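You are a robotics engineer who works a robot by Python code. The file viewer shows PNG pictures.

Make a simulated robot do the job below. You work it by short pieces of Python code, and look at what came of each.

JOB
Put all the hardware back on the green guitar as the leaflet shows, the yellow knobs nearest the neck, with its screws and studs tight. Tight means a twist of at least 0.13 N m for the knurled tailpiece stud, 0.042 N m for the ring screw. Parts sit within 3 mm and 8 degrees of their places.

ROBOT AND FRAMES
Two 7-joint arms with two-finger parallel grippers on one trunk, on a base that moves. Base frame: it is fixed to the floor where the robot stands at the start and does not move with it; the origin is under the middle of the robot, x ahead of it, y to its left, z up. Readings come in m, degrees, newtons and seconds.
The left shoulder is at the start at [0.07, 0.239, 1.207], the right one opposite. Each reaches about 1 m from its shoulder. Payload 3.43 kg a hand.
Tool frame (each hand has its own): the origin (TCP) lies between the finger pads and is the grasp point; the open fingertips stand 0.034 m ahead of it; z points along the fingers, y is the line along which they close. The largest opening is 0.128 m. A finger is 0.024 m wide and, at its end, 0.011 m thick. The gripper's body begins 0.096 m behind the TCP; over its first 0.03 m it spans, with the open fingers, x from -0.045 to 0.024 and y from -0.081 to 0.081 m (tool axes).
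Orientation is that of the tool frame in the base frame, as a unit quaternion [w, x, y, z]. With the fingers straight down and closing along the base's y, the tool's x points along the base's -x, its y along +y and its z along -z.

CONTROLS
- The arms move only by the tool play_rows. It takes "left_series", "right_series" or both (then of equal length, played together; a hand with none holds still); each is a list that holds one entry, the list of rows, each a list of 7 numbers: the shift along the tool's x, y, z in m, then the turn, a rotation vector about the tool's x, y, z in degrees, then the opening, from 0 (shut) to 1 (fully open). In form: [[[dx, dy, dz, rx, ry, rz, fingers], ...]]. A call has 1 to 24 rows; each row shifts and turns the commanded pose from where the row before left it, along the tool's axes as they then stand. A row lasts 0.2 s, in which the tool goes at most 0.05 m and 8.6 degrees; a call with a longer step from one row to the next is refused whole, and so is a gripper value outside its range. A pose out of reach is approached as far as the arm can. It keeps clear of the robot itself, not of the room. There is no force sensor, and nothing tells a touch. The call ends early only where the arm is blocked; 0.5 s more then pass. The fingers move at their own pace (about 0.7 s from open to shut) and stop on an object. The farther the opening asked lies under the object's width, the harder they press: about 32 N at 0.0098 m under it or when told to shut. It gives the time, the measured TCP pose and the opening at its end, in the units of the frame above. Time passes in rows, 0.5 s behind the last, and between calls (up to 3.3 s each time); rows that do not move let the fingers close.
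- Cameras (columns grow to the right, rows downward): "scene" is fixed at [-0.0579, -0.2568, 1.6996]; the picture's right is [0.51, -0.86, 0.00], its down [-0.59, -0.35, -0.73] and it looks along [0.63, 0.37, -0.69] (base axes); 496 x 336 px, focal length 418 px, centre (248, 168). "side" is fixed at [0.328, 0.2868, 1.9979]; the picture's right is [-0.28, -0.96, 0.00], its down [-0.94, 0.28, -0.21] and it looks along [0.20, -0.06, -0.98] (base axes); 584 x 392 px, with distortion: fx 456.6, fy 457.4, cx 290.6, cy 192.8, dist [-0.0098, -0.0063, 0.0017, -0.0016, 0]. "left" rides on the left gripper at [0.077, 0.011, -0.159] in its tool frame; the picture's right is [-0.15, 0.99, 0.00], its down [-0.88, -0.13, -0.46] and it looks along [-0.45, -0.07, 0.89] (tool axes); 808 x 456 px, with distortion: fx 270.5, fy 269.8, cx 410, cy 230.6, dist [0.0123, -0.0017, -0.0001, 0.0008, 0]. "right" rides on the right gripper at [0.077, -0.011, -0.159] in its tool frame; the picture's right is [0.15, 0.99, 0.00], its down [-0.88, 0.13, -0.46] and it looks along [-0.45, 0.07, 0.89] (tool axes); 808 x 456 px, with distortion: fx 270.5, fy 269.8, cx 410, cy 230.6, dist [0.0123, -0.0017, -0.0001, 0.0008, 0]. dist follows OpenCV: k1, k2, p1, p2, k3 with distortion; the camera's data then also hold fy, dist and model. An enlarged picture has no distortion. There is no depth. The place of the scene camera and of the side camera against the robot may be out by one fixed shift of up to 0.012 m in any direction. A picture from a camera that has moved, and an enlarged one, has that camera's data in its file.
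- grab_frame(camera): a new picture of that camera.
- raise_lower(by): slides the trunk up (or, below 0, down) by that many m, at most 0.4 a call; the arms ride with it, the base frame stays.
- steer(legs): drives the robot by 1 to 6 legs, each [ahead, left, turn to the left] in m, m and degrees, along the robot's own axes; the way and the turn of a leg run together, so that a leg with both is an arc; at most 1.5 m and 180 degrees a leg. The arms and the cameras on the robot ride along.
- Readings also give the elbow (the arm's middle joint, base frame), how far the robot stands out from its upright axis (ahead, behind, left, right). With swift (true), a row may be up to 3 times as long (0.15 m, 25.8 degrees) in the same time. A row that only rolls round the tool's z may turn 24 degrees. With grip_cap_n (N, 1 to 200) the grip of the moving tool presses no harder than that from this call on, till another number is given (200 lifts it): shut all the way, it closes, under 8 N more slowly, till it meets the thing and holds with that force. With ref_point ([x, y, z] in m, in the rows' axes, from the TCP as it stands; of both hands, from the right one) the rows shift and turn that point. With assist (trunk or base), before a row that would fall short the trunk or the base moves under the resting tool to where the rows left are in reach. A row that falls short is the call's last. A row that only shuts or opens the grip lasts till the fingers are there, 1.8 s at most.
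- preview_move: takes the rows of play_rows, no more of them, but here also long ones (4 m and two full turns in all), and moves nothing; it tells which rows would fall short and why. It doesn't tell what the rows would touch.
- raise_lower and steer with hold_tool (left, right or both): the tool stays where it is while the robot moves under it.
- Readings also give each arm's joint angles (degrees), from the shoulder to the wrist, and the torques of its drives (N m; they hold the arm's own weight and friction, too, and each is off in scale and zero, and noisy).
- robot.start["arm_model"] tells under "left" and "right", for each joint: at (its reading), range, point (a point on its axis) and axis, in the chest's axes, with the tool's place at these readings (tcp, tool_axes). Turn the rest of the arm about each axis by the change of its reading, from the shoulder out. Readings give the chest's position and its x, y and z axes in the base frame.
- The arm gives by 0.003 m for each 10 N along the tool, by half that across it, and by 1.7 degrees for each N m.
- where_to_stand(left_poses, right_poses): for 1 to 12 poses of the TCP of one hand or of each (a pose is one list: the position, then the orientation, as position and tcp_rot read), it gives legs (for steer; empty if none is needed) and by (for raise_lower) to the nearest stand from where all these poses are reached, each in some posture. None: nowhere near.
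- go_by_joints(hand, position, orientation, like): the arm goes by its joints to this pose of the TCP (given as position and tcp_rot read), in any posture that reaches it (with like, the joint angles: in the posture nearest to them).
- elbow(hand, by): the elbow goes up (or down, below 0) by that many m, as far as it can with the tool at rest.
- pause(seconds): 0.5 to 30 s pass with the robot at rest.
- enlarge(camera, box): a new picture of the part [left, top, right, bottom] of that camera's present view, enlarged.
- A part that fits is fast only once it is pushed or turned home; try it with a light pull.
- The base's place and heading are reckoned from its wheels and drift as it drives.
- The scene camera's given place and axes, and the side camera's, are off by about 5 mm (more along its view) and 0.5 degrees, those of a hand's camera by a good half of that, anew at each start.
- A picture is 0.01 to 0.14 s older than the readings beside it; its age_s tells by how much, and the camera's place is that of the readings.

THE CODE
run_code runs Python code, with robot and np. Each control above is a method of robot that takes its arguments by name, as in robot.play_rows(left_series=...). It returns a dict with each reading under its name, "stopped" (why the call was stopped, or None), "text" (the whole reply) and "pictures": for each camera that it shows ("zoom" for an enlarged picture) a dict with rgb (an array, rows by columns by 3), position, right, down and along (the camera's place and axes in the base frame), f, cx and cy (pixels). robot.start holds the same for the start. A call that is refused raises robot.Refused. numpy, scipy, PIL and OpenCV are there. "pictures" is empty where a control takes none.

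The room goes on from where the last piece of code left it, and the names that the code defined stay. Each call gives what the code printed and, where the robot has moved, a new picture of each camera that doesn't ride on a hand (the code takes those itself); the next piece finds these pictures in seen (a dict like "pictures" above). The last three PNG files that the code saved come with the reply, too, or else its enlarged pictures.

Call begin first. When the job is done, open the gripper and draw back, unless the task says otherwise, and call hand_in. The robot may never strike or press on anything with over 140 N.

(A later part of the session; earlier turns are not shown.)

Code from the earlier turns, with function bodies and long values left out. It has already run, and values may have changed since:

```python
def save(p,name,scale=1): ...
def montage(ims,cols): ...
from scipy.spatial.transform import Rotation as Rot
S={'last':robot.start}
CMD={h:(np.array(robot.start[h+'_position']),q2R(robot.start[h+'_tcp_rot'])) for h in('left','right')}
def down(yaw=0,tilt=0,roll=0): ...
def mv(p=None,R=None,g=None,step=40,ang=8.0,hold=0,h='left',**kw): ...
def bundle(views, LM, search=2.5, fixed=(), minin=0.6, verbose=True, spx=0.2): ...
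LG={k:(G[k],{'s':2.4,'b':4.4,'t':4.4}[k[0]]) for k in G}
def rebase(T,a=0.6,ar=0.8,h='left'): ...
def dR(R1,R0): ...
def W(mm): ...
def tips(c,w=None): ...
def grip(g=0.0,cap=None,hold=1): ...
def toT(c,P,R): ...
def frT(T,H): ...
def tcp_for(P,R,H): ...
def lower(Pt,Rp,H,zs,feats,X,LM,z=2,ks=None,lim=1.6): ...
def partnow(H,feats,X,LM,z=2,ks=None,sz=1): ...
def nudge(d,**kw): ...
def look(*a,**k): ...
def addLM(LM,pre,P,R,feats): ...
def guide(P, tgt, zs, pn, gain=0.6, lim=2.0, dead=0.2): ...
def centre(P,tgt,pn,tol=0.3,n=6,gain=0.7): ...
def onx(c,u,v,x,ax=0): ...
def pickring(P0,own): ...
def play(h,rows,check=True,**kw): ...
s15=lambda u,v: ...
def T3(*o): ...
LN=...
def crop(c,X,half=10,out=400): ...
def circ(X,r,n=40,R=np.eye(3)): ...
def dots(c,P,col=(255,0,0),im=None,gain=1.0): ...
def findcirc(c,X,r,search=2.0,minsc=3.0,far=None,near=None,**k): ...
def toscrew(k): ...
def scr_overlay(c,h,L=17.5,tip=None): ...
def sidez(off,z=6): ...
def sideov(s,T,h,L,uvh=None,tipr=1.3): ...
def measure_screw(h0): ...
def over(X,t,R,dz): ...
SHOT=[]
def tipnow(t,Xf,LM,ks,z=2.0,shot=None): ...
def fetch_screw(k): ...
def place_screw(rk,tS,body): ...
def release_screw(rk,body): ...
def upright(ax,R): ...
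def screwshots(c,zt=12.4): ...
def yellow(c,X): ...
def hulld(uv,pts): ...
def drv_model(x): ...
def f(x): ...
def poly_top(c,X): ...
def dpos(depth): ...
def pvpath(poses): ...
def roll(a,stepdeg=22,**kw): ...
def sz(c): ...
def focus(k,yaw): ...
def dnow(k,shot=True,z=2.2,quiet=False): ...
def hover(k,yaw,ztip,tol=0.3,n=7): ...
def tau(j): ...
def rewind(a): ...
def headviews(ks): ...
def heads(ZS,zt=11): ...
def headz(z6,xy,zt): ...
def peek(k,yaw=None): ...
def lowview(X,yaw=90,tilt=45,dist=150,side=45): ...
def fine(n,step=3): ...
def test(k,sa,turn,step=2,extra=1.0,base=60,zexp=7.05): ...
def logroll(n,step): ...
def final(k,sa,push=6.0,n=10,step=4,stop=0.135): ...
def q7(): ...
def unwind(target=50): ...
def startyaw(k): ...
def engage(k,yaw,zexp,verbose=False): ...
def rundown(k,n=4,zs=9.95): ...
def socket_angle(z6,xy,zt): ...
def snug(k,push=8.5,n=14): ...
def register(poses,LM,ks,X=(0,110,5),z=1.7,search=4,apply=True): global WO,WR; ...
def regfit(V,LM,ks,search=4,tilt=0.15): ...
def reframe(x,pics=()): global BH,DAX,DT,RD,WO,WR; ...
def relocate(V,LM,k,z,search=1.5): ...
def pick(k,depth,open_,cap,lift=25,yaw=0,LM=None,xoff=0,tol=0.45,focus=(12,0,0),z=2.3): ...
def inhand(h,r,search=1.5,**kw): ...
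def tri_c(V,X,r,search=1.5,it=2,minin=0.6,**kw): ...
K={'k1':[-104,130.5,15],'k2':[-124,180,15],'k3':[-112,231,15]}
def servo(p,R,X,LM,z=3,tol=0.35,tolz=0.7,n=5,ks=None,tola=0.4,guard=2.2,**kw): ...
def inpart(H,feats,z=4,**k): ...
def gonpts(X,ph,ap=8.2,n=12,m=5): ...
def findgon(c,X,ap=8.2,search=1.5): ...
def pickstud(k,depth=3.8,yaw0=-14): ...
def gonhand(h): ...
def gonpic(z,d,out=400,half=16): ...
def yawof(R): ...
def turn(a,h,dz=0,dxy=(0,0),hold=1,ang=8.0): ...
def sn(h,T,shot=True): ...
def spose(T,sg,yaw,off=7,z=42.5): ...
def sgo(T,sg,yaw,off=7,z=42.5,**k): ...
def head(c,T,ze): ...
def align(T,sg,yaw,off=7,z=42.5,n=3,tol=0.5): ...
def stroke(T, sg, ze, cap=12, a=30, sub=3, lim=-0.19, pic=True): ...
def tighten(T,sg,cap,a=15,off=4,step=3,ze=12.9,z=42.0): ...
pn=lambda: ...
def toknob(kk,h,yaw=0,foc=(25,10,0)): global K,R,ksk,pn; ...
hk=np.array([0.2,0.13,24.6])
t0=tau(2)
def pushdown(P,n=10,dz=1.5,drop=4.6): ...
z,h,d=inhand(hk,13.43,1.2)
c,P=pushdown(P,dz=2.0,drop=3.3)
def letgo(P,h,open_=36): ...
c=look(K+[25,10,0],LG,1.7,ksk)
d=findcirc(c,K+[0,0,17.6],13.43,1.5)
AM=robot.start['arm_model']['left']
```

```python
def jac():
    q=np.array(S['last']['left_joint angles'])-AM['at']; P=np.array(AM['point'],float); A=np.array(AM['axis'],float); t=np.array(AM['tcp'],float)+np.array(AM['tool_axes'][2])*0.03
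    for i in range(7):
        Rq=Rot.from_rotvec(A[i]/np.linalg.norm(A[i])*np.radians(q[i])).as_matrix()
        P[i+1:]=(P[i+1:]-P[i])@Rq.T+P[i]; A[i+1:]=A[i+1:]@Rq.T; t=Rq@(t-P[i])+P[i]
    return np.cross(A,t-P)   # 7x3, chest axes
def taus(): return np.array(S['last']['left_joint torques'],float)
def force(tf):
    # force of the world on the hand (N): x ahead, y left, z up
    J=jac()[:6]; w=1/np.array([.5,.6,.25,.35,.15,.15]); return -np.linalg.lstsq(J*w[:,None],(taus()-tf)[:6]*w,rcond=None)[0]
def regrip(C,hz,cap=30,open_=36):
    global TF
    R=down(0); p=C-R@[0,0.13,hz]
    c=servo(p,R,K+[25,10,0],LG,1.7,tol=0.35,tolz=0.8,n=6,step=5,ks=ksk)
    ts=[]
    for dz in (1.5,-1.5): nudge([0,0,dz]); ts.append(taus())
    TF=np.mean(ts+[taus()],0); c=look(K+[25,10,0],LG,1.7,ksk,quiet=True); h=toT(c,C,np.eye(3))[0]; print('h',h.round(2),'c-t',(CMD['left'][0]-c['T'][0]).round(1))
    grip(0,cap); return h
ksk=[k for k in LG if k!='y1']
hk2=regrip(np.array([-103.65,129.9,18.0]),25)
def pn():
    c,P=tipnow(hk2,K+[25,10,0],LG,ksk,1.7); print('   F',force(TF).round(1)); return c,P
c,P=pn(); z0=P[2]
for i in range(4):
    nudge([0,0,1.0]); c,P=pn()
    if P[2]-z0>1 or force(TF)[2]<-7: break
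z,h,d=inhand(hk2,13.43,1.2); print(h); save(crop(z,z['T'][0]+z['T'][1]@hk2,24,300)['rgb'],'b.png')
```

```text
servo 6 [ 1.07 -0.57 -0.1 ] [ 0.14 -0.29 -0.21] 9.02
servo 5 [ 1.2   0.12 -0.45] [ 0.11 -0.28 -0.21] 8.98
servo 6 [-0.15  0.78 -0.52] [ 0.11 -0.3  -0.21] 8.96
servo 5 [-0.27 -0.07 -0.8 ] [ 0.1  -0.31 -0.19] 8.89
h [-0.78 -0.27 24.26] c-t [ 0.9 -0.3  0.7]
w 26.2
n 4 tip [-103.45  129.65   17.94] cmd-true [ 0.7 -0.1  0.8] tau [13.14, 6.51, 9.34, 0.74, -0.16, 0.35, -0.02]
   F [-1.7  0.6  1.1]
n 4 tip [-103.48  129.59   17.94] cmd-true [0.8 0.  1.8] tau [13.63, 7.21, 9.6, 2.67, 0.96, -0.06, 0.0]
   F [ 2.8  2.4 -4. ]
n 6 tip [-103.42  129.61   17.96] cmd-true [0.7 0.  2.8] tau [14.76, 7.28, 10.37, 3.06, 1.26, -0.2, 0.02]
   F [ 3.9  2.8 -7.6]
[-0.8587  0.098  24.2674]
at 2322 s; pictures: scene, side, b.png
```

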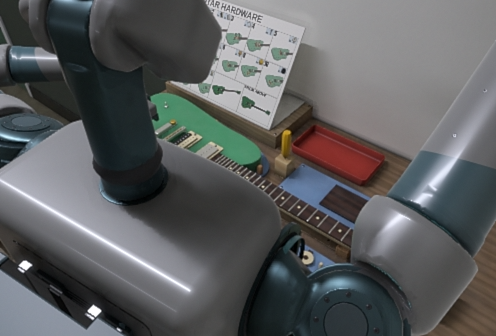

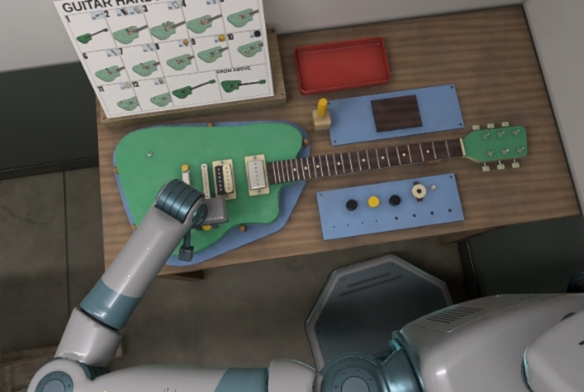

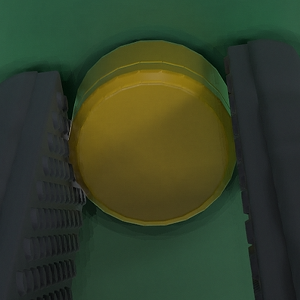

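```python
J=jac()[:6]; w=1/np.array([.5,.6,.25,.35,.15,.15])
for t in ([11.88,8.19,8.29,1.34,0.27,-0.2],[11.32,7.44,7.58,1.24,0.51,-0.37],[7.12,7.96,3.96,0.47,0.36,-0.32],[11.02,7.61,6.94,0.54,-0.1,-0.35],[11.99,8.81,7.93,1.02,0.08,-0.32],[13.81,9.23,9.54,1.03,-0.07,-1.0]):
    print(-np.linalg.lstsq(J*w[:,None],(np.array(t)-TF[:6])*w,rcond=None)[0].round(1))
nudge([0,0,-2.0]); grip(W(36)); nudge([0,0,16],step=4); nudge([0,0,20],step=10)
c=look(K+[25,10,0],LG,1.7,ksk); d=findcirc(c,K+[0,0,18.0],13.43,1.5); print(d['C'],d['r'],d['inl']); LG['y1']=(d['C'],13.45)
def fetchknob(k):
    X=LN[k][0]; p=CMD['left'][0]
    mv([p[0],p[1],130],down(0),g=W(36),step=30); mv([-90,-100,130],down(0)); mv([X[0],X[1],80],down(0),hold=1)
    h=pick(k,9,36,30,focus=(0,-20,0),z=2.0)
    z,h2,d=inhand(h,13.43); print(h2,d['r'],d['inl']); save(crop(z,z['T'][0]+z['T'][1]@h,24,300)['rgb'],'c.png')
    return np.array([h2[0],0.13,h[2]])
hk=fetchknob('y2')
c,P=toknob('k2',hk); save(c['rgb'],'b.png'); z,h,d=inhand(hk,13.43,1.0); print(h); t0=tau(2)
```

```text
[1.3 0.  1.3]
[2.  0.2 2.7]
[ 1.6 -0.4 14.1]
[ 0.4 -1.1  5.8]
[ 1.1 -0.9  2.1]
[ 2.3 -2.7 -4.1]
w 36.0
loc ['pm0', 'pm2', 'z2', 'z4', 'd0', 'd1', 'k2', 'k3', 'k4', 'g1'] d [ 0.76 -0.31 -0.62 -0.07  0.    0.01] res 0.47
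[-103.6563  129.9361   18.    ] 13.49882877132731 0.9583333333333334
servo 8 [-1.79 -1.6  -1.42] [ 0.31 -0.09 -0.17] 8.52
servo 8 [ 0.65  0.08 -0.97] [ 0.35 -0.06 -0.12] 8.41
servo 8 [ 0.42  0.92 -0.35] [-0.37  0.05 -0.1 ] 8.51
servo 8 [0.67 1.32 0.12] [-0.44  0.11 -0.13] 8.02
servo 8 [0.22 1.05 0.32] [0.31 0.11 0.38] 8.62
servo 8 [-0.07 -0.25 -0.13] [-0.19 -0.09 -0.12] 8.0
h [-0.1   0.44 24.87] ['n1', 'y2', 'n2', 'wa', 'wao', 'o1', 'o2', 'o3']
w 25.5
[-0.5431  0.0849 24.87  ] 13.502756476120133 0.75
servo 3 [-1.21  0.09 -1.51] [-0.23 -0.3  -0.21] 9.09
servo 4 [-0.29 -0.89 -0.08] [ 0.04 -0.   -0.18] 9.28
servo 4 [ 0.08 -0.49 -0.2 ] [ 0.07  0.02 -0.2 ] 9.17
['pm0', 'z5', 'k3', 'y1']
servo 2 [ 0.08 -0.31 -1.41] [ 0.07  0.02 -0.16] 9.06
servo 2 [ 0.85 -0.27 -0.48] [ 0.12  0.06 -0.18] 9.4
servo 2 [ 0.73 -0.14 -0.26] [ 0.12  0.06 -0.16] 9.18
servo 1 [-0.65 -0.64  1.77] [ 0.14 -0.01 -0.2 ] 9.39
servo 3 [ 0.28 -0.18 -0.37] [ 0.09 -0.03 -0.21] 9.27
n 3 tip [-123.98  179.02   31.63] cmd-true [-0.3  0.2  0.4] tau [10.82, 7.24, 9.27, 0.46, 0.05, -0.04, -0.02]
[-0.6267  0.0968 24.866 ]
at 2352 s; pictures: scene, side, c.png, b.png
```

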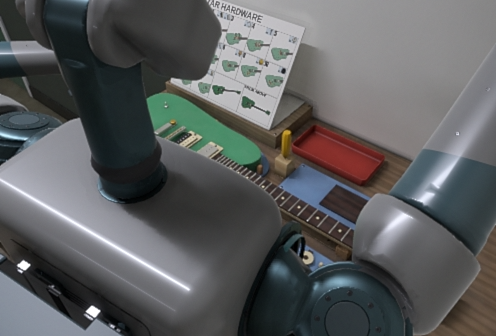

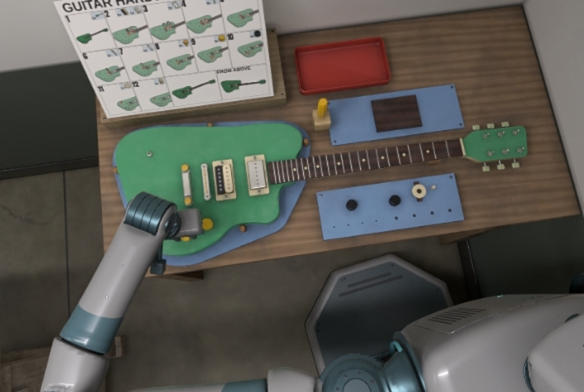

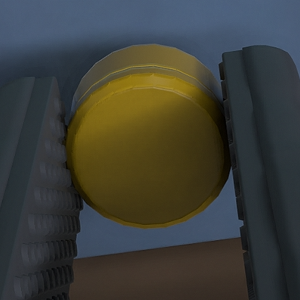

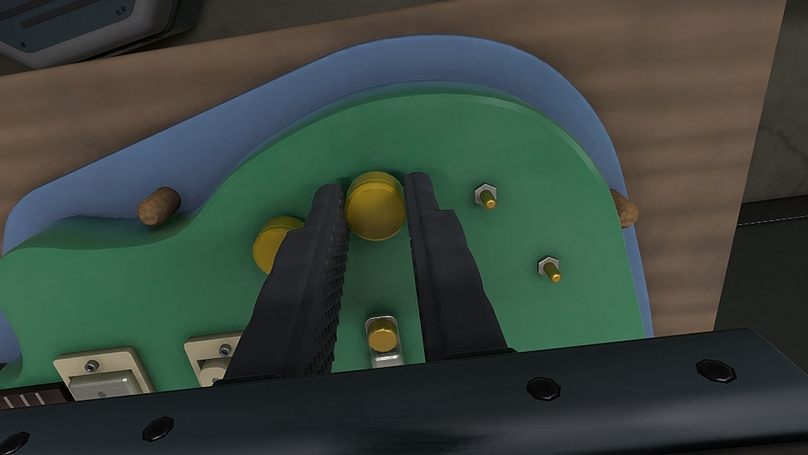

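```python
hk=np.array([-0.58,0.12,24.87])
nudge([0,0,12],step=6); R=down(-90); mv(over(K,hk,R,44),R,hold=1)
F=K+[30,10,0]
c=servo(over(K,hk,R,42),R,F,LG,1.7,tol=0.8,n=2,step=15,ks=ksk); print(c['nm'])
c=servo(over(K,hk,R,32),R,F,LG,1.7,tol=0.3,tolz=0.8,n=5,step=5,ks=ksk); print(c['nm']); save(c['rgb'],'b.png')
TF=taus()
def pn():
    c,P=tipnow(hk,F,LG,ksk,1.7,shot=(hk,24)); print('   F',force(TF).round(1)); return c,P
SHOT.clear(); c,P=pn(); t0=tau(2)
c,P=guide(P,K,[30,28.3,26.6,25],pn,lim=1.6,gain=0.4)
save(montage(SHOT,5),'a.png')
```

```text
servo 8 [ 0.33  2.11 -0.85] [-0.02 -0.01  0.08] 9.14
servo 11 [-0.06 -0.15  0.32] [-0.04 -0.04  0.14] 9.44
['z0', 'z1', 'z2', 'z3', 'z4', 'z5', 'k3', 'k4', 'g1', 'g2', 'y1']
servo 7 [-0.16 -0.67  0.62] [-0.01 -0.01  0.1 ] 9.18
servo 7 [-0.09 -0.17  0.32] [-0.01 -0.02  0.11] 8.98
['z0', 'z2', 'z4', 'k3', 'k4', 'g1', 'g2']
n 7 tip [-124.36  178.98   32.33] cmd-true [ 0.1  0.2 -0.3] tau [10.9, 9.24, 8.98, 0.5, 0.08, 0.15, -0.08]
   F [-0. -0. -0.]
n 7 tip [-123.87  178.9    29.97] cmd-true [-0.4  0.3 -0.3] tau [10.89, 8.22, 9.07, 0.76, -0.01, 0.13, 0.0]
   F [-0.3  0.2  0.1]
n 7 tip [-124.48  178.82   28.42] cmd-true [ 0.   0.4 -0.4] tau [10.9, 9.31, 8.92, 1.04, 0.0, 0.13, 0.01]
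   F [ 0.2  0.1 -0.1]
n 8 tip [-123.99  178.4    26.82] cmd-true [-0.3  1.  -0.5] tau [10.89, 8.5, 8.98, 0.56, -0.01, 0.1, 0.0]
   F [-0.2 -0.   0.3]
n 7 tip [-124.32  179.05   25.14] cmd-true [-0.1  0.6 -0.5] tau [10.85, 8.9, 9.34, 0.85, -0.19, -0.16, 0.0]
   F [ 0.3 -0.7 -1.1]
at 2361 s; pictures: scene, side, b.png, a.png
```

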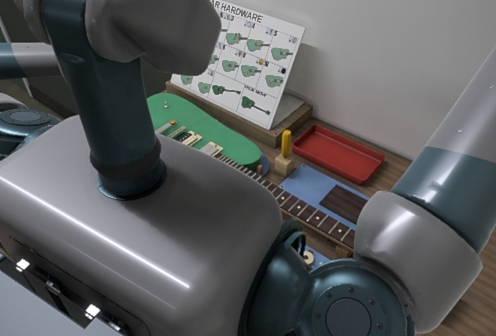

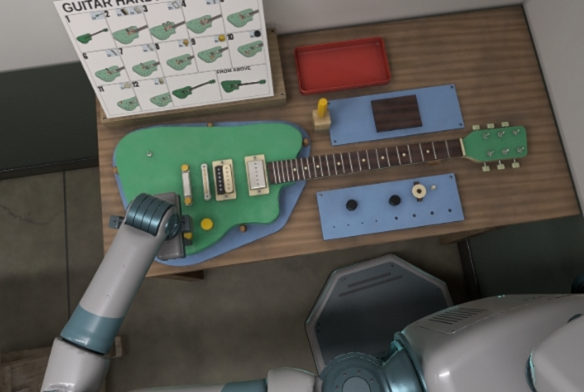

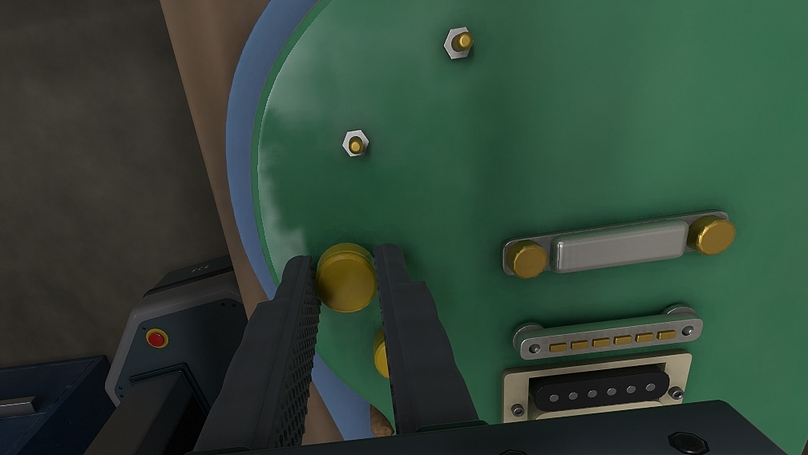

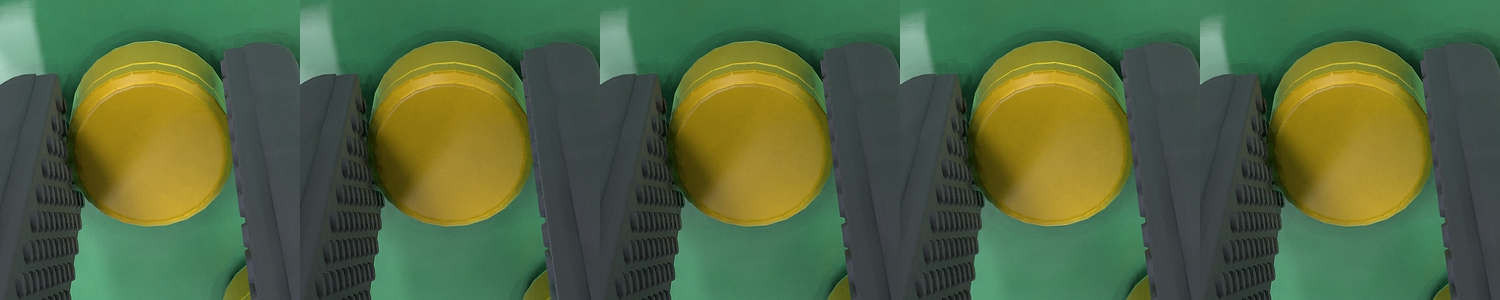

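```python
def presshome(P,fmax=14,pull=5.5):
    for i in range(14):
        e=K[:2]-P[:2]; e[np.abs(e)<0.25]=0; f=force(TF)
        nudge([*(e*0.3 if f[2]<4 else np.clip(f[:2]*0.08,-0.3,0.3)),-1.5],step=3); c,P=pn()
        if force(TF)[2]>fmax: break
    play('left',[[0,0,0,0,0,0,0.]]*4); z0=P[2]
    nudge([0,0,force(TF)[2]/3.3-1.0],step=2); c,P=pn()
    for i in range(6):
        nudge([0,0,0.9]); c,P=pn()
        if P[2]-z0>1.5 or force(TF)[2]<-pull: break
    print('held' if P[2]-z0<1.0 else 'LOOSE', round(P[2]-z0,2)); return c,P,P[2]-z0<1.0
SHOT.clear(); c,P,ok=presshome(P)
z,h,d=inhand(hk,13.43,1.2); print(h); save(montage(SHOT[-4:],4),'a.png')
```

```text
n 7 tip [-124.18  179.1    24.1 ] cmd-true [-0.3  0.6 -0.9] tau [10.71, 8.96, 8.76, 0.25, -0.24, -0.03, -0.07]
   F [-0.3 -1.   0.9]
n 7 tip [-124.03  179.18   21.69] cmd-true [-0.4  0.5 -0. ] tau [10.85, 9.33, 8.82, 0.05, -0.36, -0.08, -0.05]
   F [-0.4 -1.5  0.7]
n 7 tip [-124.52  178.93   20.54] cmd-true [ 0.1  0.8 -0.4] tau [10.5, 9.07, 8.62, 0.65, -0.04, -0.17, -0.01]
   F [ 0.7 -0.6  0.4]
n 7 tip [-124.39  179.05   19.26] cmd-true [-0.   0.6 -0.6] tau [10.56, 9.34, 8.65, 0.24, -0.01, -0.16, -0.09]
   F [ 0.6 -0.9  0.4]
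n 7 tip [-124.4   179.11   18.35] cmd-true [-0.   0.5 -1.2] tau [10.66, 9.35, 8.71, 0.19, -0.27, -0.15, -0.06]
   F [ 0.  -1.4  0.7]
n 7 tip [-124.34  178.96   18.18] cmd-true [-0.1  0.7 -2.5] tau [8.56, 8.93, 6.9, 0.71, 0.24, -0.24, -0.08]
   F [ 1.5 -0.1  4.7]
n 7 tip [-124.26  178.94   18.22] cmd-true [-0.1  0.7 -4. ] tau [7.72, 7.81, 5.9, -0.12, -0.16, -0.07, -0.08]
   F [-0.1 -0.8  9.3]
n 7 tip [-124.25  178.93   18.22] cmd-true [-0.1  0.7 -5.5] tau [6.91, 7.62, 5.25, -0.48, -0.3, 0.22, -0.08]
   F [-1.3 -0.7 12.4]
n 6 tip [-124.26  178.93   18.24] cmd-true [-0.2  0.6 -7.1] tau [6.43, 7.16, 4.63, -0.5, -0.37, 0.24, -0.11]
   F [-1.5 -0.7 14.4]
n 8 tip [-124.17  178.89   17.95] cmd-true [-0.3  0.7 -3.4] tau [8.23, 6.9, 6.39, 0.02, -0.34, 0.66, -0.03]
   F [-2.6  0.4 10.3]
n 6 tip [-124.24  178.93   18.23] cmd-true [-0.2  0.6 -2.8] tau [8.65, 8.81, 7.08, 0.24, -0.42, 0.25, -0.05]
   F [-1.2 -0.8  6.8]
n 7 tip [-124.19  178.91   18.03] cmd-true [-0.3  0.6 -1.7] tau [8.82, 8.82, 6.93, 0.17, -0.36, 0.23, -0.07]
   F [-1.  -0.8  7. ]
n 8 tip [-124.17  178.88   18.16] cmd-true [-0.3  0.6 -0.9] tau [10.67, 10.05, 8.39, 0.25, -0.36, -0.09, -0.04]
   F [-0.  -1.6  1.4]
n 7 tip [-124.13  178.67   18.65] cmd-true [-0.3  0.9 -0.5] tau [10.4, 9.55, 8.2, 0.31, -0.44, -0.16, -0.03]
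   F [-0.1 -1.7  2.1]
n 7 tip [-124.15  178.65   18.58] cmd-true [-0.3  0.9  0.5] tau [11.62, 10.73, 9.41, 1.16, 0.22, -0.49, -0.05]
   F [ 2.5 -0.8 -4.1]
n 7 tip [-124.14  178.66   18.64] cmd-true [-0.3  0.9  1.3] tau [11.19, 11.78, 9.32, 0.0, -0.22, -0.65, -0.12]
   F [ 1.9 -2.9 -3.1]
held 0.4
[-0.8251  0.097  24.8703]
at 2370 s; pictures: scene, side, a.png
```

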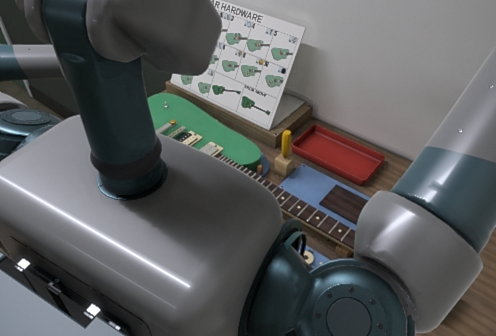

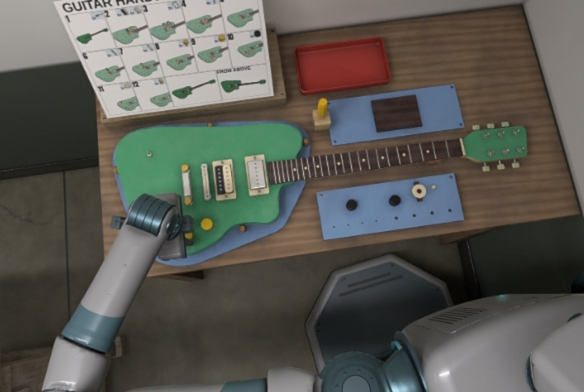

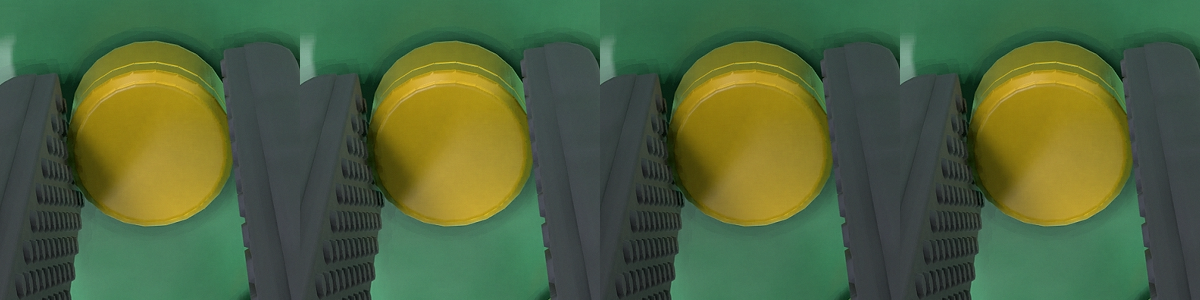

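```python
for i in range(2):
    nudge([0,-0.3,0.7]); c,P=pn()
nudge([0,0,-3]); c,P=pn(); nudge([0,0,-2.5]); c,P=pn()
def release(P,name,kk,h):
    o=force(TF)[2]/3.3; nudge([0,0,o],step=3); grip(W(36)); nudge([0,0,16],step=4); nudge([0,0,20],step=10)
    c=look(F,LG,1.7,ksk); d=findcirc(c,K+[0,0,18.2],13.43,1.5); print(K,d['C'],d['r'],d['inl']); LG.pop(kk); LG[name]=(d['C'],13.45); return c
c=release(P,'y2','k2',hk); save(c['rgb'],'a.png')
```

```text
n 7 tip [-124.13  178.67   18.73] cmd-true [-0.4  0.5  1.9] tau [12.92, 10.82, 10.24, 0.62, -0.37, -0.7, -0.01]
   F [ 1.6 -2.6 -6. ]
n 7 tip [-124.15  178.67   18.65] cmd-true [-0.3  0.3  2.7] tau [13.34, 11.72, 10.95, 1.36, 0.14, -0.54, -0.02]
   F [ 2.6 -1.2 -9. ]
n 6 tip [-124.38  179.07   18.36] cmd-true [-0.1 -0.1 -0. ] tau [10.77, 9.57, 8.96, 0.8, 0.03, -0.09, -0.04]
   F [ 0.7 -0.4 -0.7]
n 7 tip [-124.48  178.53   17.7 ] cmd-true [ 0.1  0.5 -1.9] tau [9.56, 7.38, 7.56, 0.65, 0.21, 0.27, -0.03]
   F [-0.3  1.1  4.6]
w 35.3
loc ['z0', 'z1', 'z2', 'z3', 'z4', 'z5', 'k3', 'k4', 'g1', 'g2', 'y1'] d [-0.3   0.79 -0.02 -0.01 -0.01 -0.05] res 0.94
[-124.2734  179.1573    0.    ] [-124.0593  178.7468   18.2   ] 13.354600997764125 0.8958333333333334
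at 2376 s; pictures: scene, side, a.png
```

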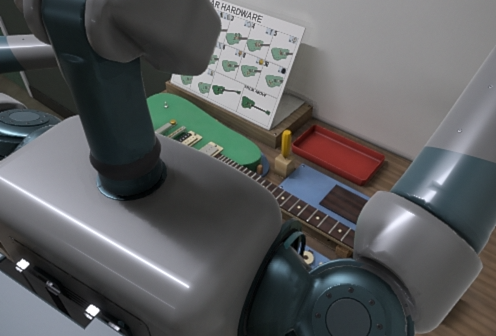

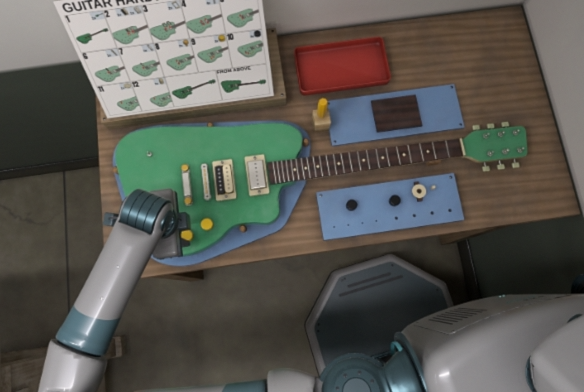

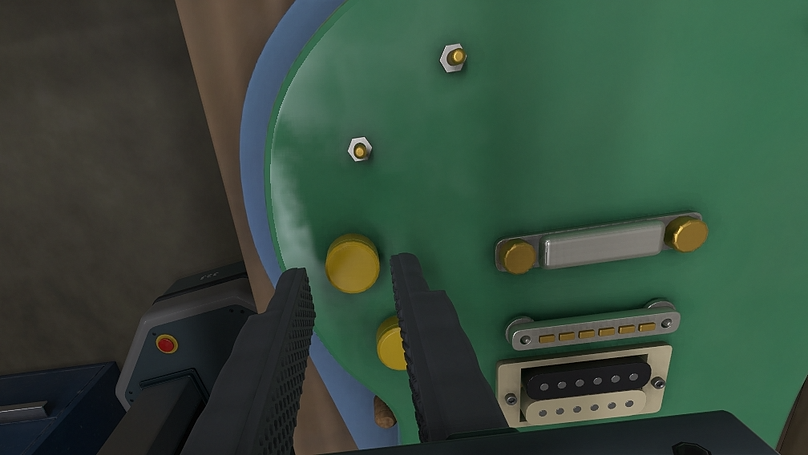

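```python
def toknob(kk,h,yaw=0,foc=(25,10,0)):
    global R,K,ksk,F,TF,t0
    K=LG[kk][0].copy(); K[2]=0; R=down(yaw); ksk=[k for k in LG if k!=kk]; F=K+foc
    p=CMD['left'][0]; mv([p[0],p[1],140],down(0),step=30); mv([-90,-60,140],down(0)); mv([K[0],K[1],130],down(yaw/2)); mv(over(K,h,R,60),R,hold=1,step=25)
    c=servo(over(K,h,R,42),R,F,LG,1.7,tol=0.8,n=3,step=15,ks=ksk); print(c['nm'])
    c=servo(over(K,h,R,32),R,F,LG,1.7,tol=0.3,tolz=0.8,n=5,step=5,ks=ksk); print(c['nm'])
    SHOT.clear(); TF=taus(); t0=tau(2)
    return pn()
mv([-115,170,130],down(-45),step=25)
hk=fetchknob('n1')
c,P=toknob('k3',hk,-150,(30,-20,0)); save(c['rgb'],'b.png'); z,h,d=inhand(hk,13.43,1.0); print(h,d['inl'])
```

```text
servo 6 [-0.7  -0.75 -0.16] [ 0.09  0.29 -0.03] 7.72
servo 6 [0.91 0.09 0.88] [ 0.02  0.19 -0.08] 8.26
servo 6 [ 1.12 -0.15  0.39] [ 0.1   0.16 -0.04] 7.76
servo 5 [ 0.32  0.46 -0.3 ] [ 0.05  0.25 -0.05] 7.68
servo 5 [ 0.38  0.48 -0.5 ] [ 0.05  0.23 -0.05] 7.91
servo 5 [ 1.07 -0.51 -0.38] [ 0.03  0.26 -0.07] 8.09
servo 5 [ 0.74 -0.16 -0.07] [ 0.03  0.23 -0.07] 8.02
servo 5 [ 0.73 -0.11 -0.15] [ 0.02  0.26 -0.06] 8.0
servo 6 [ 0.14 -1.04  0.08] [ 0.04  0.29 -0.06] 8.01
h [ 0.08  1.15 25.08] ['n1', 'n2', 'wa', 'wao', 'o1', 'o2']
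w 25.7
[-0.6567  0.0464 25.0771] 13.541216787378845 0.5416666666666666
servo 9 [-0.88  0.92 -1.12] [-0.23 -0.16  0.38] 9.49
servo 10 [-0.6  -0.55  0.72] [-0.21 -0.09 -0.11] 9.94
servo 10 [-0.4  -0.32  0.81] [-0.22 -0.1  -0.1 ] 9.44
['z0', 'z2', 'z3', 'z4', 'z5', 'k4', 'g1', 'g2', 'y1', 'y2']
servo 9 [ 0.58 -0.13 -0.08] [-0.34 -0.07 -0.13] 9.58
servo 8 [-0.15 -0.56  0.52] [ 0.38 -0.13 -0.12] 9.73
servo 9 [ 0.12 -0.11  0.15] [ 0.02  0.16 -0.12] 9.94
['z2', 'z3', 'z4', 'z5', 'k4', 'g1', 'g2', 'y1', 'y2']
n 8 tip [-113.21  231.03   32.18] cmd-true [-0.1  0.1 -0.2] tau [12.08, 9.94, 9.94, 0.58, 0.09, 0.0, -0.04]
   F [-0. -0. -0.]
[-0.7433  0.0966 25.079 ] 0.5
at 2406 s; pictures: scene, side, c.png, b.png
```

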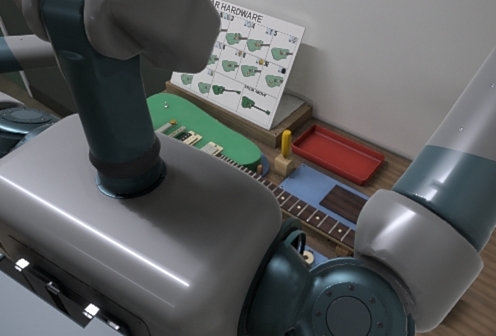

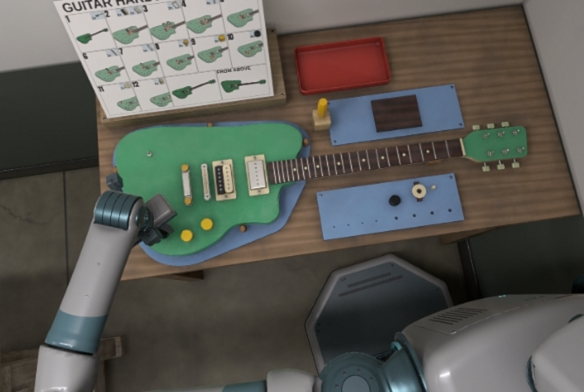

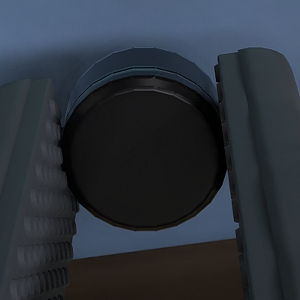

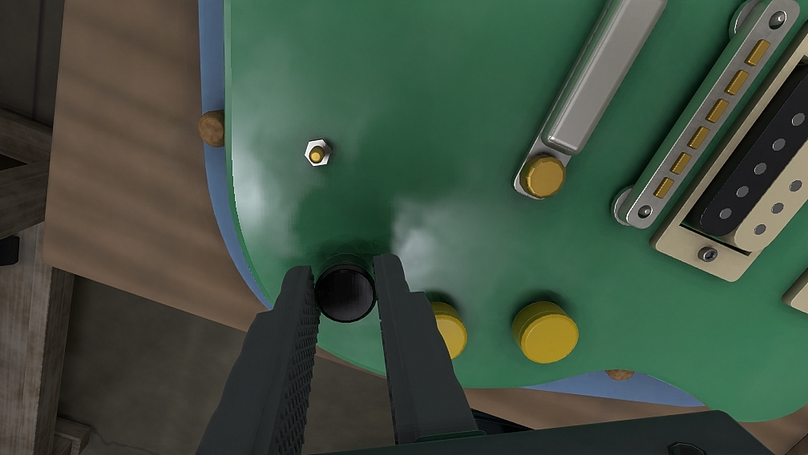

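```python
def presshome(P,fmax=14,pull=6):
    for i in range(14):
        e=K[:2]-P[:2]; e[np.abs(e)<0.25]=0; f=force(TF)
        nudge([*(e*0.3 if f[2]<4 else np.clip(f[:2]*0.08,-0.3,0.3)),-1.5],step=3); c,P=pn()
        if force(TF)[2]>fmax: break
    if P[2]>19.5: print('HIGH'); return c,P,False
    play('left',[[0,0,0,0,0,0,0.]]*4); z0=P[2]
    nudge([0,0,force(TF)[2]/3.3],step=2); c,P=pn()
    for i in range(8):
        nudge([0,0,1.0]); c,P=pn()
        if P[2]-z0>1.5 or force(TF)[2]<-pull: break
    ok=P[2]-z0<1.0; print('held' if ok else 'LOOSE', round(P[2]-z0,2))
    if ok: nudge([0,0,-4.5],step=2); c,P=pn()
    return c,P,ok
hk[0]=-0.7
c,P=guide(P,K,[30,28.3,26.6,25],pn,lim=1.6,gain=0.4)
if P[2]<26.6:
    c,P,ok=presshome(P); save(montage(SHOT[::4],6),'b.png')
    if ok: c=release(P,'n1','k3',hk); save(c['rgb'],'a.png')
```

```text
n 9 tip [-113.01  231.61   29.56] cmd-true [-0.4 -0.5  0.3] tau [11.1, 9.9, 9.44, 0.36, 0.0, 0.14, -0.04]
   F [-0.5 -0.2  2.2]
n 9 tip [-113.62  231.47   28.16] cmd-true [ 0.1 -0.5 -0. ] tau [11.2, 10.91, 9.55, 0.71, 0.08, 0.15, -0.04]
   F [-0.1 -0.1  1.3]
n 9 tip [-113.63  231.72   27.66] cmd-true [ 0.3 -0.9 -1.2] tau [10.37, 9.95, 8.76, -0.16, -0.07, 0.11, -0.07]
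   F [-0.7 -0.7  4.2]
n 8 tip [-113.13  231.05   24.41] cmd-true [-0.1 -0.5  0.4] tau [11.88, 10.47, 9.91, -0.02, -0.18, 0.11, -0.02]
   F [-0.8 -1.   0.9]
n 8 tip [-112.96  230.76   23.31] cmd-true [-0.3 -0.2  0. ] tau [11.6, 9.79, 9.91, 0.22, -0.18, 0.46, -0.02]
   F [-1.8 -0.3  2. ]
n 8 tip [-112.94  230.69   22.28] cmd-true [-0.4 -0.  -0.5] tau [11.7, 9.25, 9.87, 0.31, -0.14, 0.68, 0.02]
   F [-2.5  0.3  2.7]
n 7 tip [-112.93  230.58   20.02] cmd-true [-0.5  0.2  0.3] tau [11.91, 8.92, 9.96, 0.4, -0.07, 0.85, -0.02]
   F [-2.9  0.7  2.8]
n 7 tip [-112.92  230.79   18.76] cmd-true [-0.6  0.2  0.1] tau [11.64, 10.58, 9.74, 0.21, -0.1, 0.57, -0.08]
   F [-1.8 -0.2  2.3]
n 6 tip [-113.    230.99   17.31] cmd-true [-0.6  0.1  0. ] tau [11.49, 10.91, 9.63, 0.07, -0.2, 0.35, -0.07]
   F [-1.3 -0.9  2.1]
n 6 tip [-113.39  230.96   17.98] cmd-true [-0.2  0.1 -2.2] tau [9.75, 9.66, 8.08, -0.27, -0.23, 0.05, -0.05]
   F [-0.8 -1.2  6.2]
n 7 tip [-113.39  230.79   17.6 ] cmd-true [-0.3  0.3 -3.3] tau [8.46, 10.0, 6.86, 0.58, 0.04, 0.15, -0.01]
   F [-0.1 -0.1  8.8]
n 6 tip [-113.39  230.84   17.49] cmd-true [-0.3  0.2 -4.7] tau [7.52, 8.65, 6.07, -0.39, -0.34, 0.48, -0.1]
   F [-2.2 -0.8 13.2]
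n 7 tip [-113.43  230.94   17.72] cmd-true [-0.4  0.  -6.4] tau [6.52, 9.88, 5.03, -0.96, -0.5, 0.35, -0.08]
   F [-1.8 -2.  15.6]
n 6 tip [-113.36  230.84   17.68] cmd-true [-0.6  0.2 -1.8] tau [10.94, 8.69, 8.65, 0.36, -0.25, 0.72, 0.01]
   F [-2.8  0.2  6.1]
n 6 tip [-113.41  230.79   17.52] cmd-true [-0.6  0.3 -0.7] tau [11.5, 8.95, 9.1, 0.21, -0.33, 0.89, -0.02]
   F [-3.4  0.   5.4]
n 6 tip [-113.49  230.71   17.57] cmd-true [-0.5  0.3  0.3] tau [12.22, 10.27, 10.23, 0.8, -0.12, 0.81, -0.04]
   F [-2.4  0.5  1.4]
n 5 tip [-113.49  230.8    17.82] cmd-true [-0.5  0.2  1. ] tau [14.28, 11.04, 11.97, 0.77, -0.19, 0.68, -0.03]
   F [-2.2  0.1 -3.8]
n 6 tip [-113.51  230.76   17.7 ] cmd-true [-0.5  0.2  2.1] tau [14.68, 12.54, 12.91, 0.56, -0.38, 0.4, -0.1]
   F [-1.5 -1.2 -6.9]
held -0.03
n 6 tip [-113.24  230.6    17.17] cmd-true [-0.6  0.4 -1.8] tau [9.75, 10.68, 8.13, 0.82, 0.23, 0.08, -0.01]
   F [0.5 0.2 4.7]
w 35.7
loc ['z0', 'z2', 'z3', 'z4', 'z5', 'k4', 'g1', 'g2', 'y1'] d [ 0.03  0.64 -0.69 -0.07 -0.03  0.01] res 1.5
[-113.26    231.1411    0.    ] [-112.7465  231.2665   18.2   ] 13.380535310850737 0.8541666666666666
at 2421 s; pictures: scene, side, b.png, a.png
```

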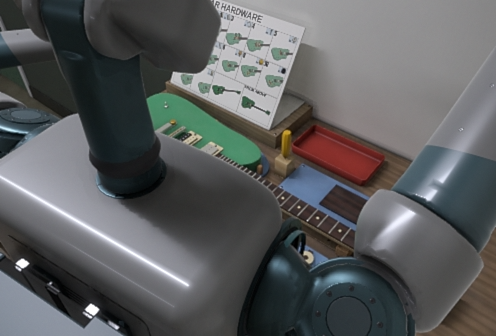

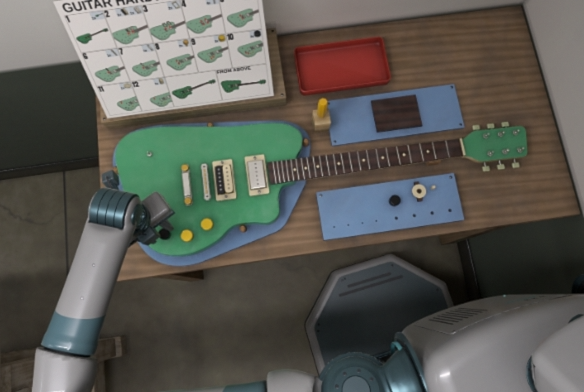

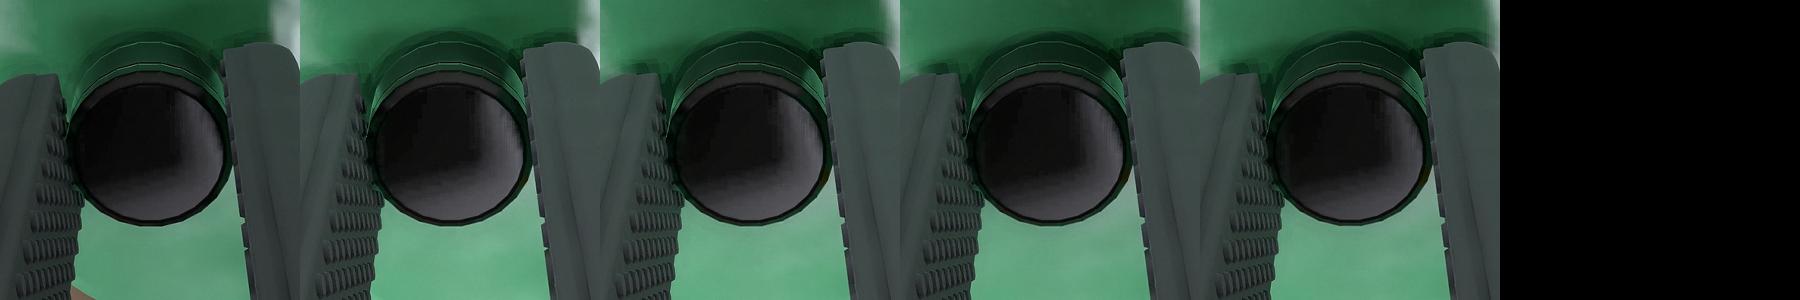

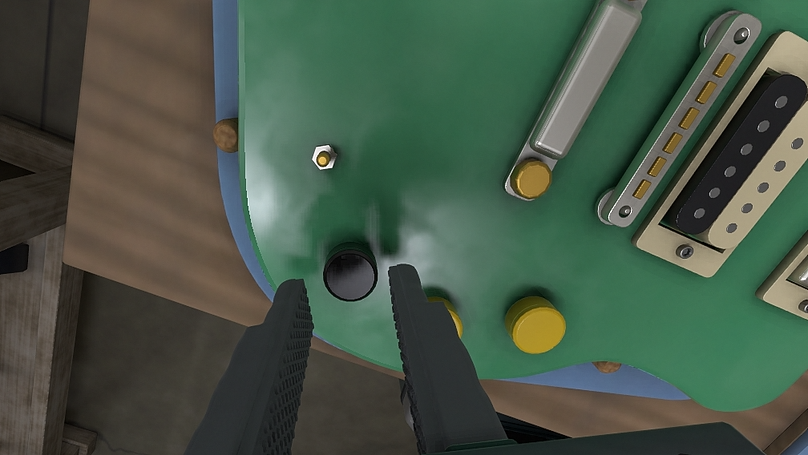

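```python
V6=[]
for p,yaw,X in [([-60,200,85],-165,[-50,190,0]),([-50,180,85],-90,[-50,185,0]),([-50,190,85],-10,[-60,185,0]),([-40,190,85],70,[-60,185,0])]:
    mv(p,down(yaw),g=W(120),hold=2); c=look(np.array(X,float),LG,1.6); V6.append(c)
bundle(V6,LG,1.5,fixed=('s1','s2','s3','s4','d0','d1','k4','sw','z0','z1','z2','z3','z4','z5'))
save(V6[2]['rgb'],'a.png')
mv([-50,180,130],down(0),g=W(36))
hk=fetchknob('n2')
c,P=toknob('k4',hk,-160,(20,-35,0)); save(c['rgb'],'b.png'); z,h,d=inhand(hk,13.43,1.0); print(h,d['inl'])
```

```text
loc ['pm0', 'pm2', 'z0', 'z1', 'z2', 'z3', 'z4', 'z5', 's3', 's4', 'k4', 'g1', 'g2', 'y1', 'y2', 'n1'] d [-0.12 -0.18 -0.28 -0.   -0.09 -0.03] res 1.4
loc ['z0', 'z1', 'z2', 'z3', 'z4', 'z5', 'k4', 'sw', 'g1', 'y1', 'y2', 'n1'] d [-0.16  0.29 -0.52 -0.06 -0.06 -0.  ] res 1.89
loc ['pm0', 'z0', 'z1', 'z2', 'd0', 'd1', 's2', 's4', 'k4', 'g1', 'g2', 'y1', 'y2', 'n1'] d [ 0.44  0.5  -0.5  -0.17  0.   -0.02] res 4.03
loc ['z0', 'z1', 'z2', 'z3', 'z4', 'z5', 's3', 's4', 'k4', 'g1', 'g2', 'y2'] d [ 0.47  0.3  -0.65  0.   -0.03  0.03] res 0.57
pm0 [-24.18   0.28  12.42] r 2.35 n 2 res [0.1 0.1]
g1 [-37.24 123.41  13.95] r 2.79 n 4 res [0.  0.1 0.1 0.1]
g2 [ 36.83 123.32  14.18] r 2.76 n 4 res [0.2 0.  0.1 0.2]
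y1 [-104.21  130.     19.05] r 13.4 n 4 res [0.  0.1 0.1 0.2]
y2 [-124.16  178.91   18.52] r 13.36 n 4 res [0.1 0.1 0.  0.1]
n1 [-112.83  231.24   19.  ] r 13.42 n 3 res [0.5 0.6 0.1]
dv [[-0.02, -0.13, 0.05, 0.01, -0.01, -0.01], [-0.12, 0.23, -0.3, -0.0, 0.02, 0.01], [0.33, 0.52, -0.25, -0.13, -0.0, 0.01], [0.46, 0.31, -0.39, 0.04, -0.04, 0.0]]
servo 6 [-3.21  0.27 -1.21] [0.19 0.27 0.14] 8.32
servo 6 [ 0.8  -0.27 -0.03] [0.19 0.34 0.16] 8.83
servo 6 [1.01 0.37 0.12] [0.12 0.19 0.12] 8.84
servo 6 [ 1.77 -1.38  0.54] [0.13 0.25 0.06] 8.18
servo 6 [ 0.39  0.24 -0.51] [0.13 0.25 0.11] 8.3
servo 6 [-0.69  0.99 -0.23] [0.16 0.23 0.13] 8.36
servo 6 [-0.37 -0.13 -0.11] [0.14 0.29 0.1 ] 8.68
h [-0.38  0.17 24.89] ['n2', 'wa', 'wao', 'o1', 'o2', 'o3']
w 25.7
[-0.7627  0.0762 24.8915] 13.52559682171779 0.5208333333333334
servo 9 [ 2.12  0.57 -0.88] [-0.13  0.01 -0.21] 9.79
servo 9 [-0.54  1.45 -0.3 ] [-0.11  0.08 -0.23] 10.34
servo 9 [ 0.59 -0.47  0.79] [-0.1   0.03 -0.24] 10.18
['z0', 'z2', 'z3', 'z4', 'z5', 'g1', 'g2', 'y1', 'y2']
servo 9 [ 0.45 -2.    0.65] [-0.16  0.05 -0.24] 9.86
servo 9 [ 1.12 -0.71  1.07] [-0.15  0.07 -0.23] 10.21
servo 9 [-0.05 -0.01 -0.1 ] [-0.08 -0.   -0.21] 9.85
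['z0', 'z2', 'z3', 'z4', 'z5', 'g1', 'g2', 'y1', 'y2']
n 9 tip [-68.27 262.16  31.94] cmd-true [ 0.  -0.   0.1] tau [13.43, 10.36, 9.85, 0.7, 0.09, 0.15, -0.09]
   F [-0. -0. -0.]
[-0.8698  0.0924 24.8906] 0.7708333333333334
at 2460 s; pictures: scene, side, a.png, c.png, b.png
```

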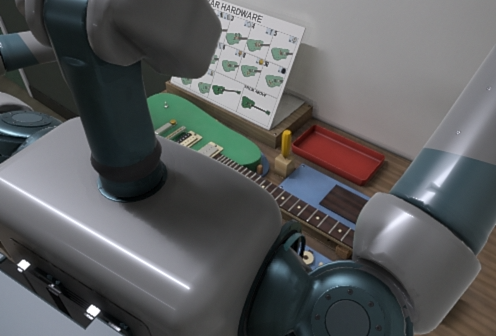

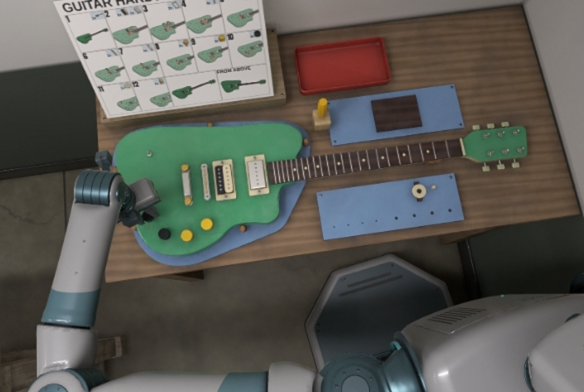

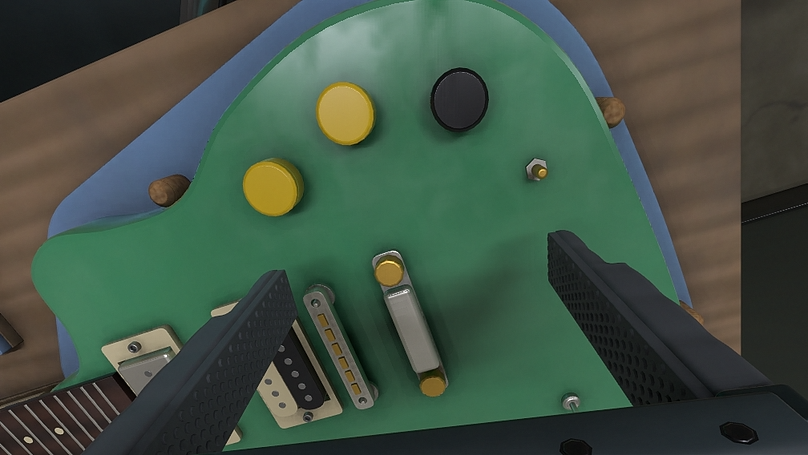

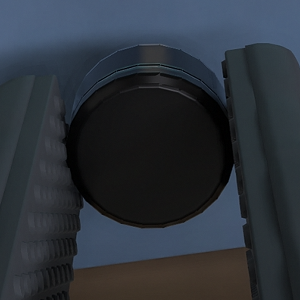

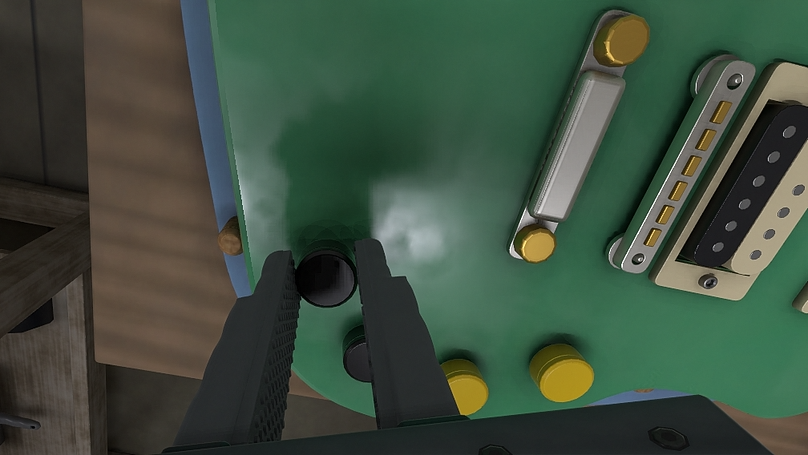

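```python
hk[0]=-0.6
c,P=guide(P,K,[30,28.3,26.6,25],pn,lim=1.6,gain=0.4)
if P[2]<26.6:
    c,P,ok=presshome(P); save(montage(SHOT[::4],6),'b.png')
    if ok: c=release(P,'n2','k4',hk); save(c['rgb'],'a.png')
else: save(montage(SHOT,6),'b.png')
```

```text
n 9 tip [-68.91 263.06  29.88] cmd-true [ 0.8 -0.9  0.2] tau [13.31, 9.62, 10.16, 0.7, 0.0, 0.16, 0.01]
   F [-0.4  0.  -0.2]
n 9 tip [-68.72 263.05  28.41] cmd-true [ 0.9 -1.2 -0.1] tau [13.06, 9.77, 9.64, 0.08, 0.07, 0.09, -0.06]
   F [-0.2 -0.3  0.9]
n 9 tip [-68.41 262.16  26.05] cmd-true [ 0.8 -0.7  0.6] tau [13.21, 10.06, 9.56, 0.33, 0.13, -0.09, -0.03]
   F [ 0.6 -0.2  0.3]
n 7 tip [-68.57 262.07  24.87] cmd-true [ 1.  -0.6  0.2] tau [12.48, 11.08, 8.96, 0.56, 0.23, -0.29, -0.06]
   F [ 1.7 -0.3  0.9]
n 7 tip [-68.62 262.12  24.55] cmd-true [ 1.2 -0.6 -1. ] tau [12.61, 11.37, 9.06, 0.71, 0.23, -0.45, -0.04]
   F [ 2.3 -0.4  0.1]
n 7 tip [-68.48 262.3   22.33] cmd-true [ 1.1 -0.8 -0.3] tau [12.99, 10.41, 9.34, 0.19, -0.08, -0.12, -0.04]
   F [ 0.5 -0.9  0.9]
n 7 tip [-68.29 262.56  20.84] cmd-true [ 1.  -1.1 -0.3] tau [13.28, 10.47, 9.63, 0.11, -0.14, -0.05, -0.07]
   F [ 0.2 -1.1  0.4]
n 6 tip [-68.18 262.61  19.5 ] cmd-true [ 0.9 -1.3 -0.4] tau [13.4, 10.49, 9.55, -0.18, -0.28, 0.07, -0.06]
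   F [-0.5 -1.5  1. ]
n 6 tip [-67.63 262.53  18.87] cmd-true [ 0.3 -1.3 -1.3] tau [13.57, 10.77, 9.94, -0.04, -0.06, 0.32, -0.09]
   F [-0.8 -0.8  0.4]
n 6 tip [-67.85 262.56  17.95] cmd-true [ 0.4 -1.5 -1.9] tau [12.64, 9.9, 9.28, -0.34, -0.35, 0.35, -0.08]
   F [-1.6 -1.4  3. ]
n 6 tip [-68.03 262.13  18.47] cmd-true [ 0.4 -1.1 -3.9] tau [12.03, 10.09, 8.26, -0.21, -0.55, 0.39, 0.02]
   F [-1.7 -1.8  5.5]
n 6 tip [-68.07 262.11  18.44] cmd-true [ 0.4 -1.2 -5.4] tau [9.57, 9.13, 6.78, -0.19, -0.03, 0.25, -0.03]
   F [-0.7 -0.6  9.2]
n 6 tip [-68.   262.1   18.59] cmd-true [ 0.2 -1.2 -7. ] tau [9.21, 7.36, 6.03, 0.12, 0.35, 0.39, -0.05]
   F [-0.9  1.  11.3]
n 6 tip [-68.07 262.09  18.55] cmd-true [ 0.3 -1.1 -8.5] tau [7.18, 7.3, 4.45, -0.04, 0.21, 0.51, -0.05]
   F [-1.3  0.6 15.9]
n 6 tip [-68.01 262.11  18.62] cmd-true [ 0.2 -1.1 -3.8] tau [10.89, 9.56, 7.62, 0.46, -0.03, 0.21, 0.0]
   F [-0.4 -0.3  6.3]
n 6 tip [-67.93 262.17  18.36] cmd-true [ 0.1 -1.3 -2.5] tau [11.69, 10.46, 8.11, 0.65, -0.05, 0.07, 0.0]
   F [ 0.2 -0.5  4.3]
n 6 tip [-68.   262.12  18.47] cmd-true [ 0.1 -1.2 -1.6] tau [12.76, 11.05, 8.7, 0.46, -0.08, -0.08, 0.0]
   F [ 0.7 -0.9  2. ]
n 6 tip [-68.   262.11  18.46] cmd-true [ 0.2 -1.2 -0.6] tau [13.4, 11.37, 9.29, 0.58, 0.21, -0.38, 0.0]
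   F [ 2.  -0.5 -0.6]
n 6 tip [-67.98 262.17  18.53] cmd-true [ 0.1 -1.3  0.3] tau [13.94, 12.68, 10.02, -0.55, -0.34, -0.69, -0.06]
   F [ 2.1 -3.  -2.6]
n 6 tip [-68.   262.14  18.53] cmd-true [ 0.2 -1.2  1.3] tau [14.77, 12.76, 10.51, 0.71, 0.25, -0.77, -0.02]
   F [ 3.5 -0.9 -5.2]
n 6 tip [-68.   262.12  18.5 ] cmd-true [ 0.2 -1.2  2.4] tau [15.59, 13.18, 11.2, 0.9, 0.27, -0.89, 0.01]
   F [ 4.  -0.9 -7.5]
held -0.05
n 6 tip [-68.   262.11  18.43] cmd-true [ 0.2 -1.2 -2.1] tau [11.5, 10.51, 8.25, 0.36, 0.27, -0.59, -0.06]
   F [ 2.5 -0.4  2.3]
w 36.0
loc ['z0', 'z1', 'z2', 'z3', 'z4', 'z5', 'g1', 'g2', 'y1'] d [-0.28  0.7  -0.45  0.06 -0.02 -0.03] res 0.19
[-68.2238 262.1731   0.    ] [-68.3295 262.2043  18.2   ] 13.333819284772462 0.8125
at 2477 s; pictures: scene, side, b.png, a.png
```

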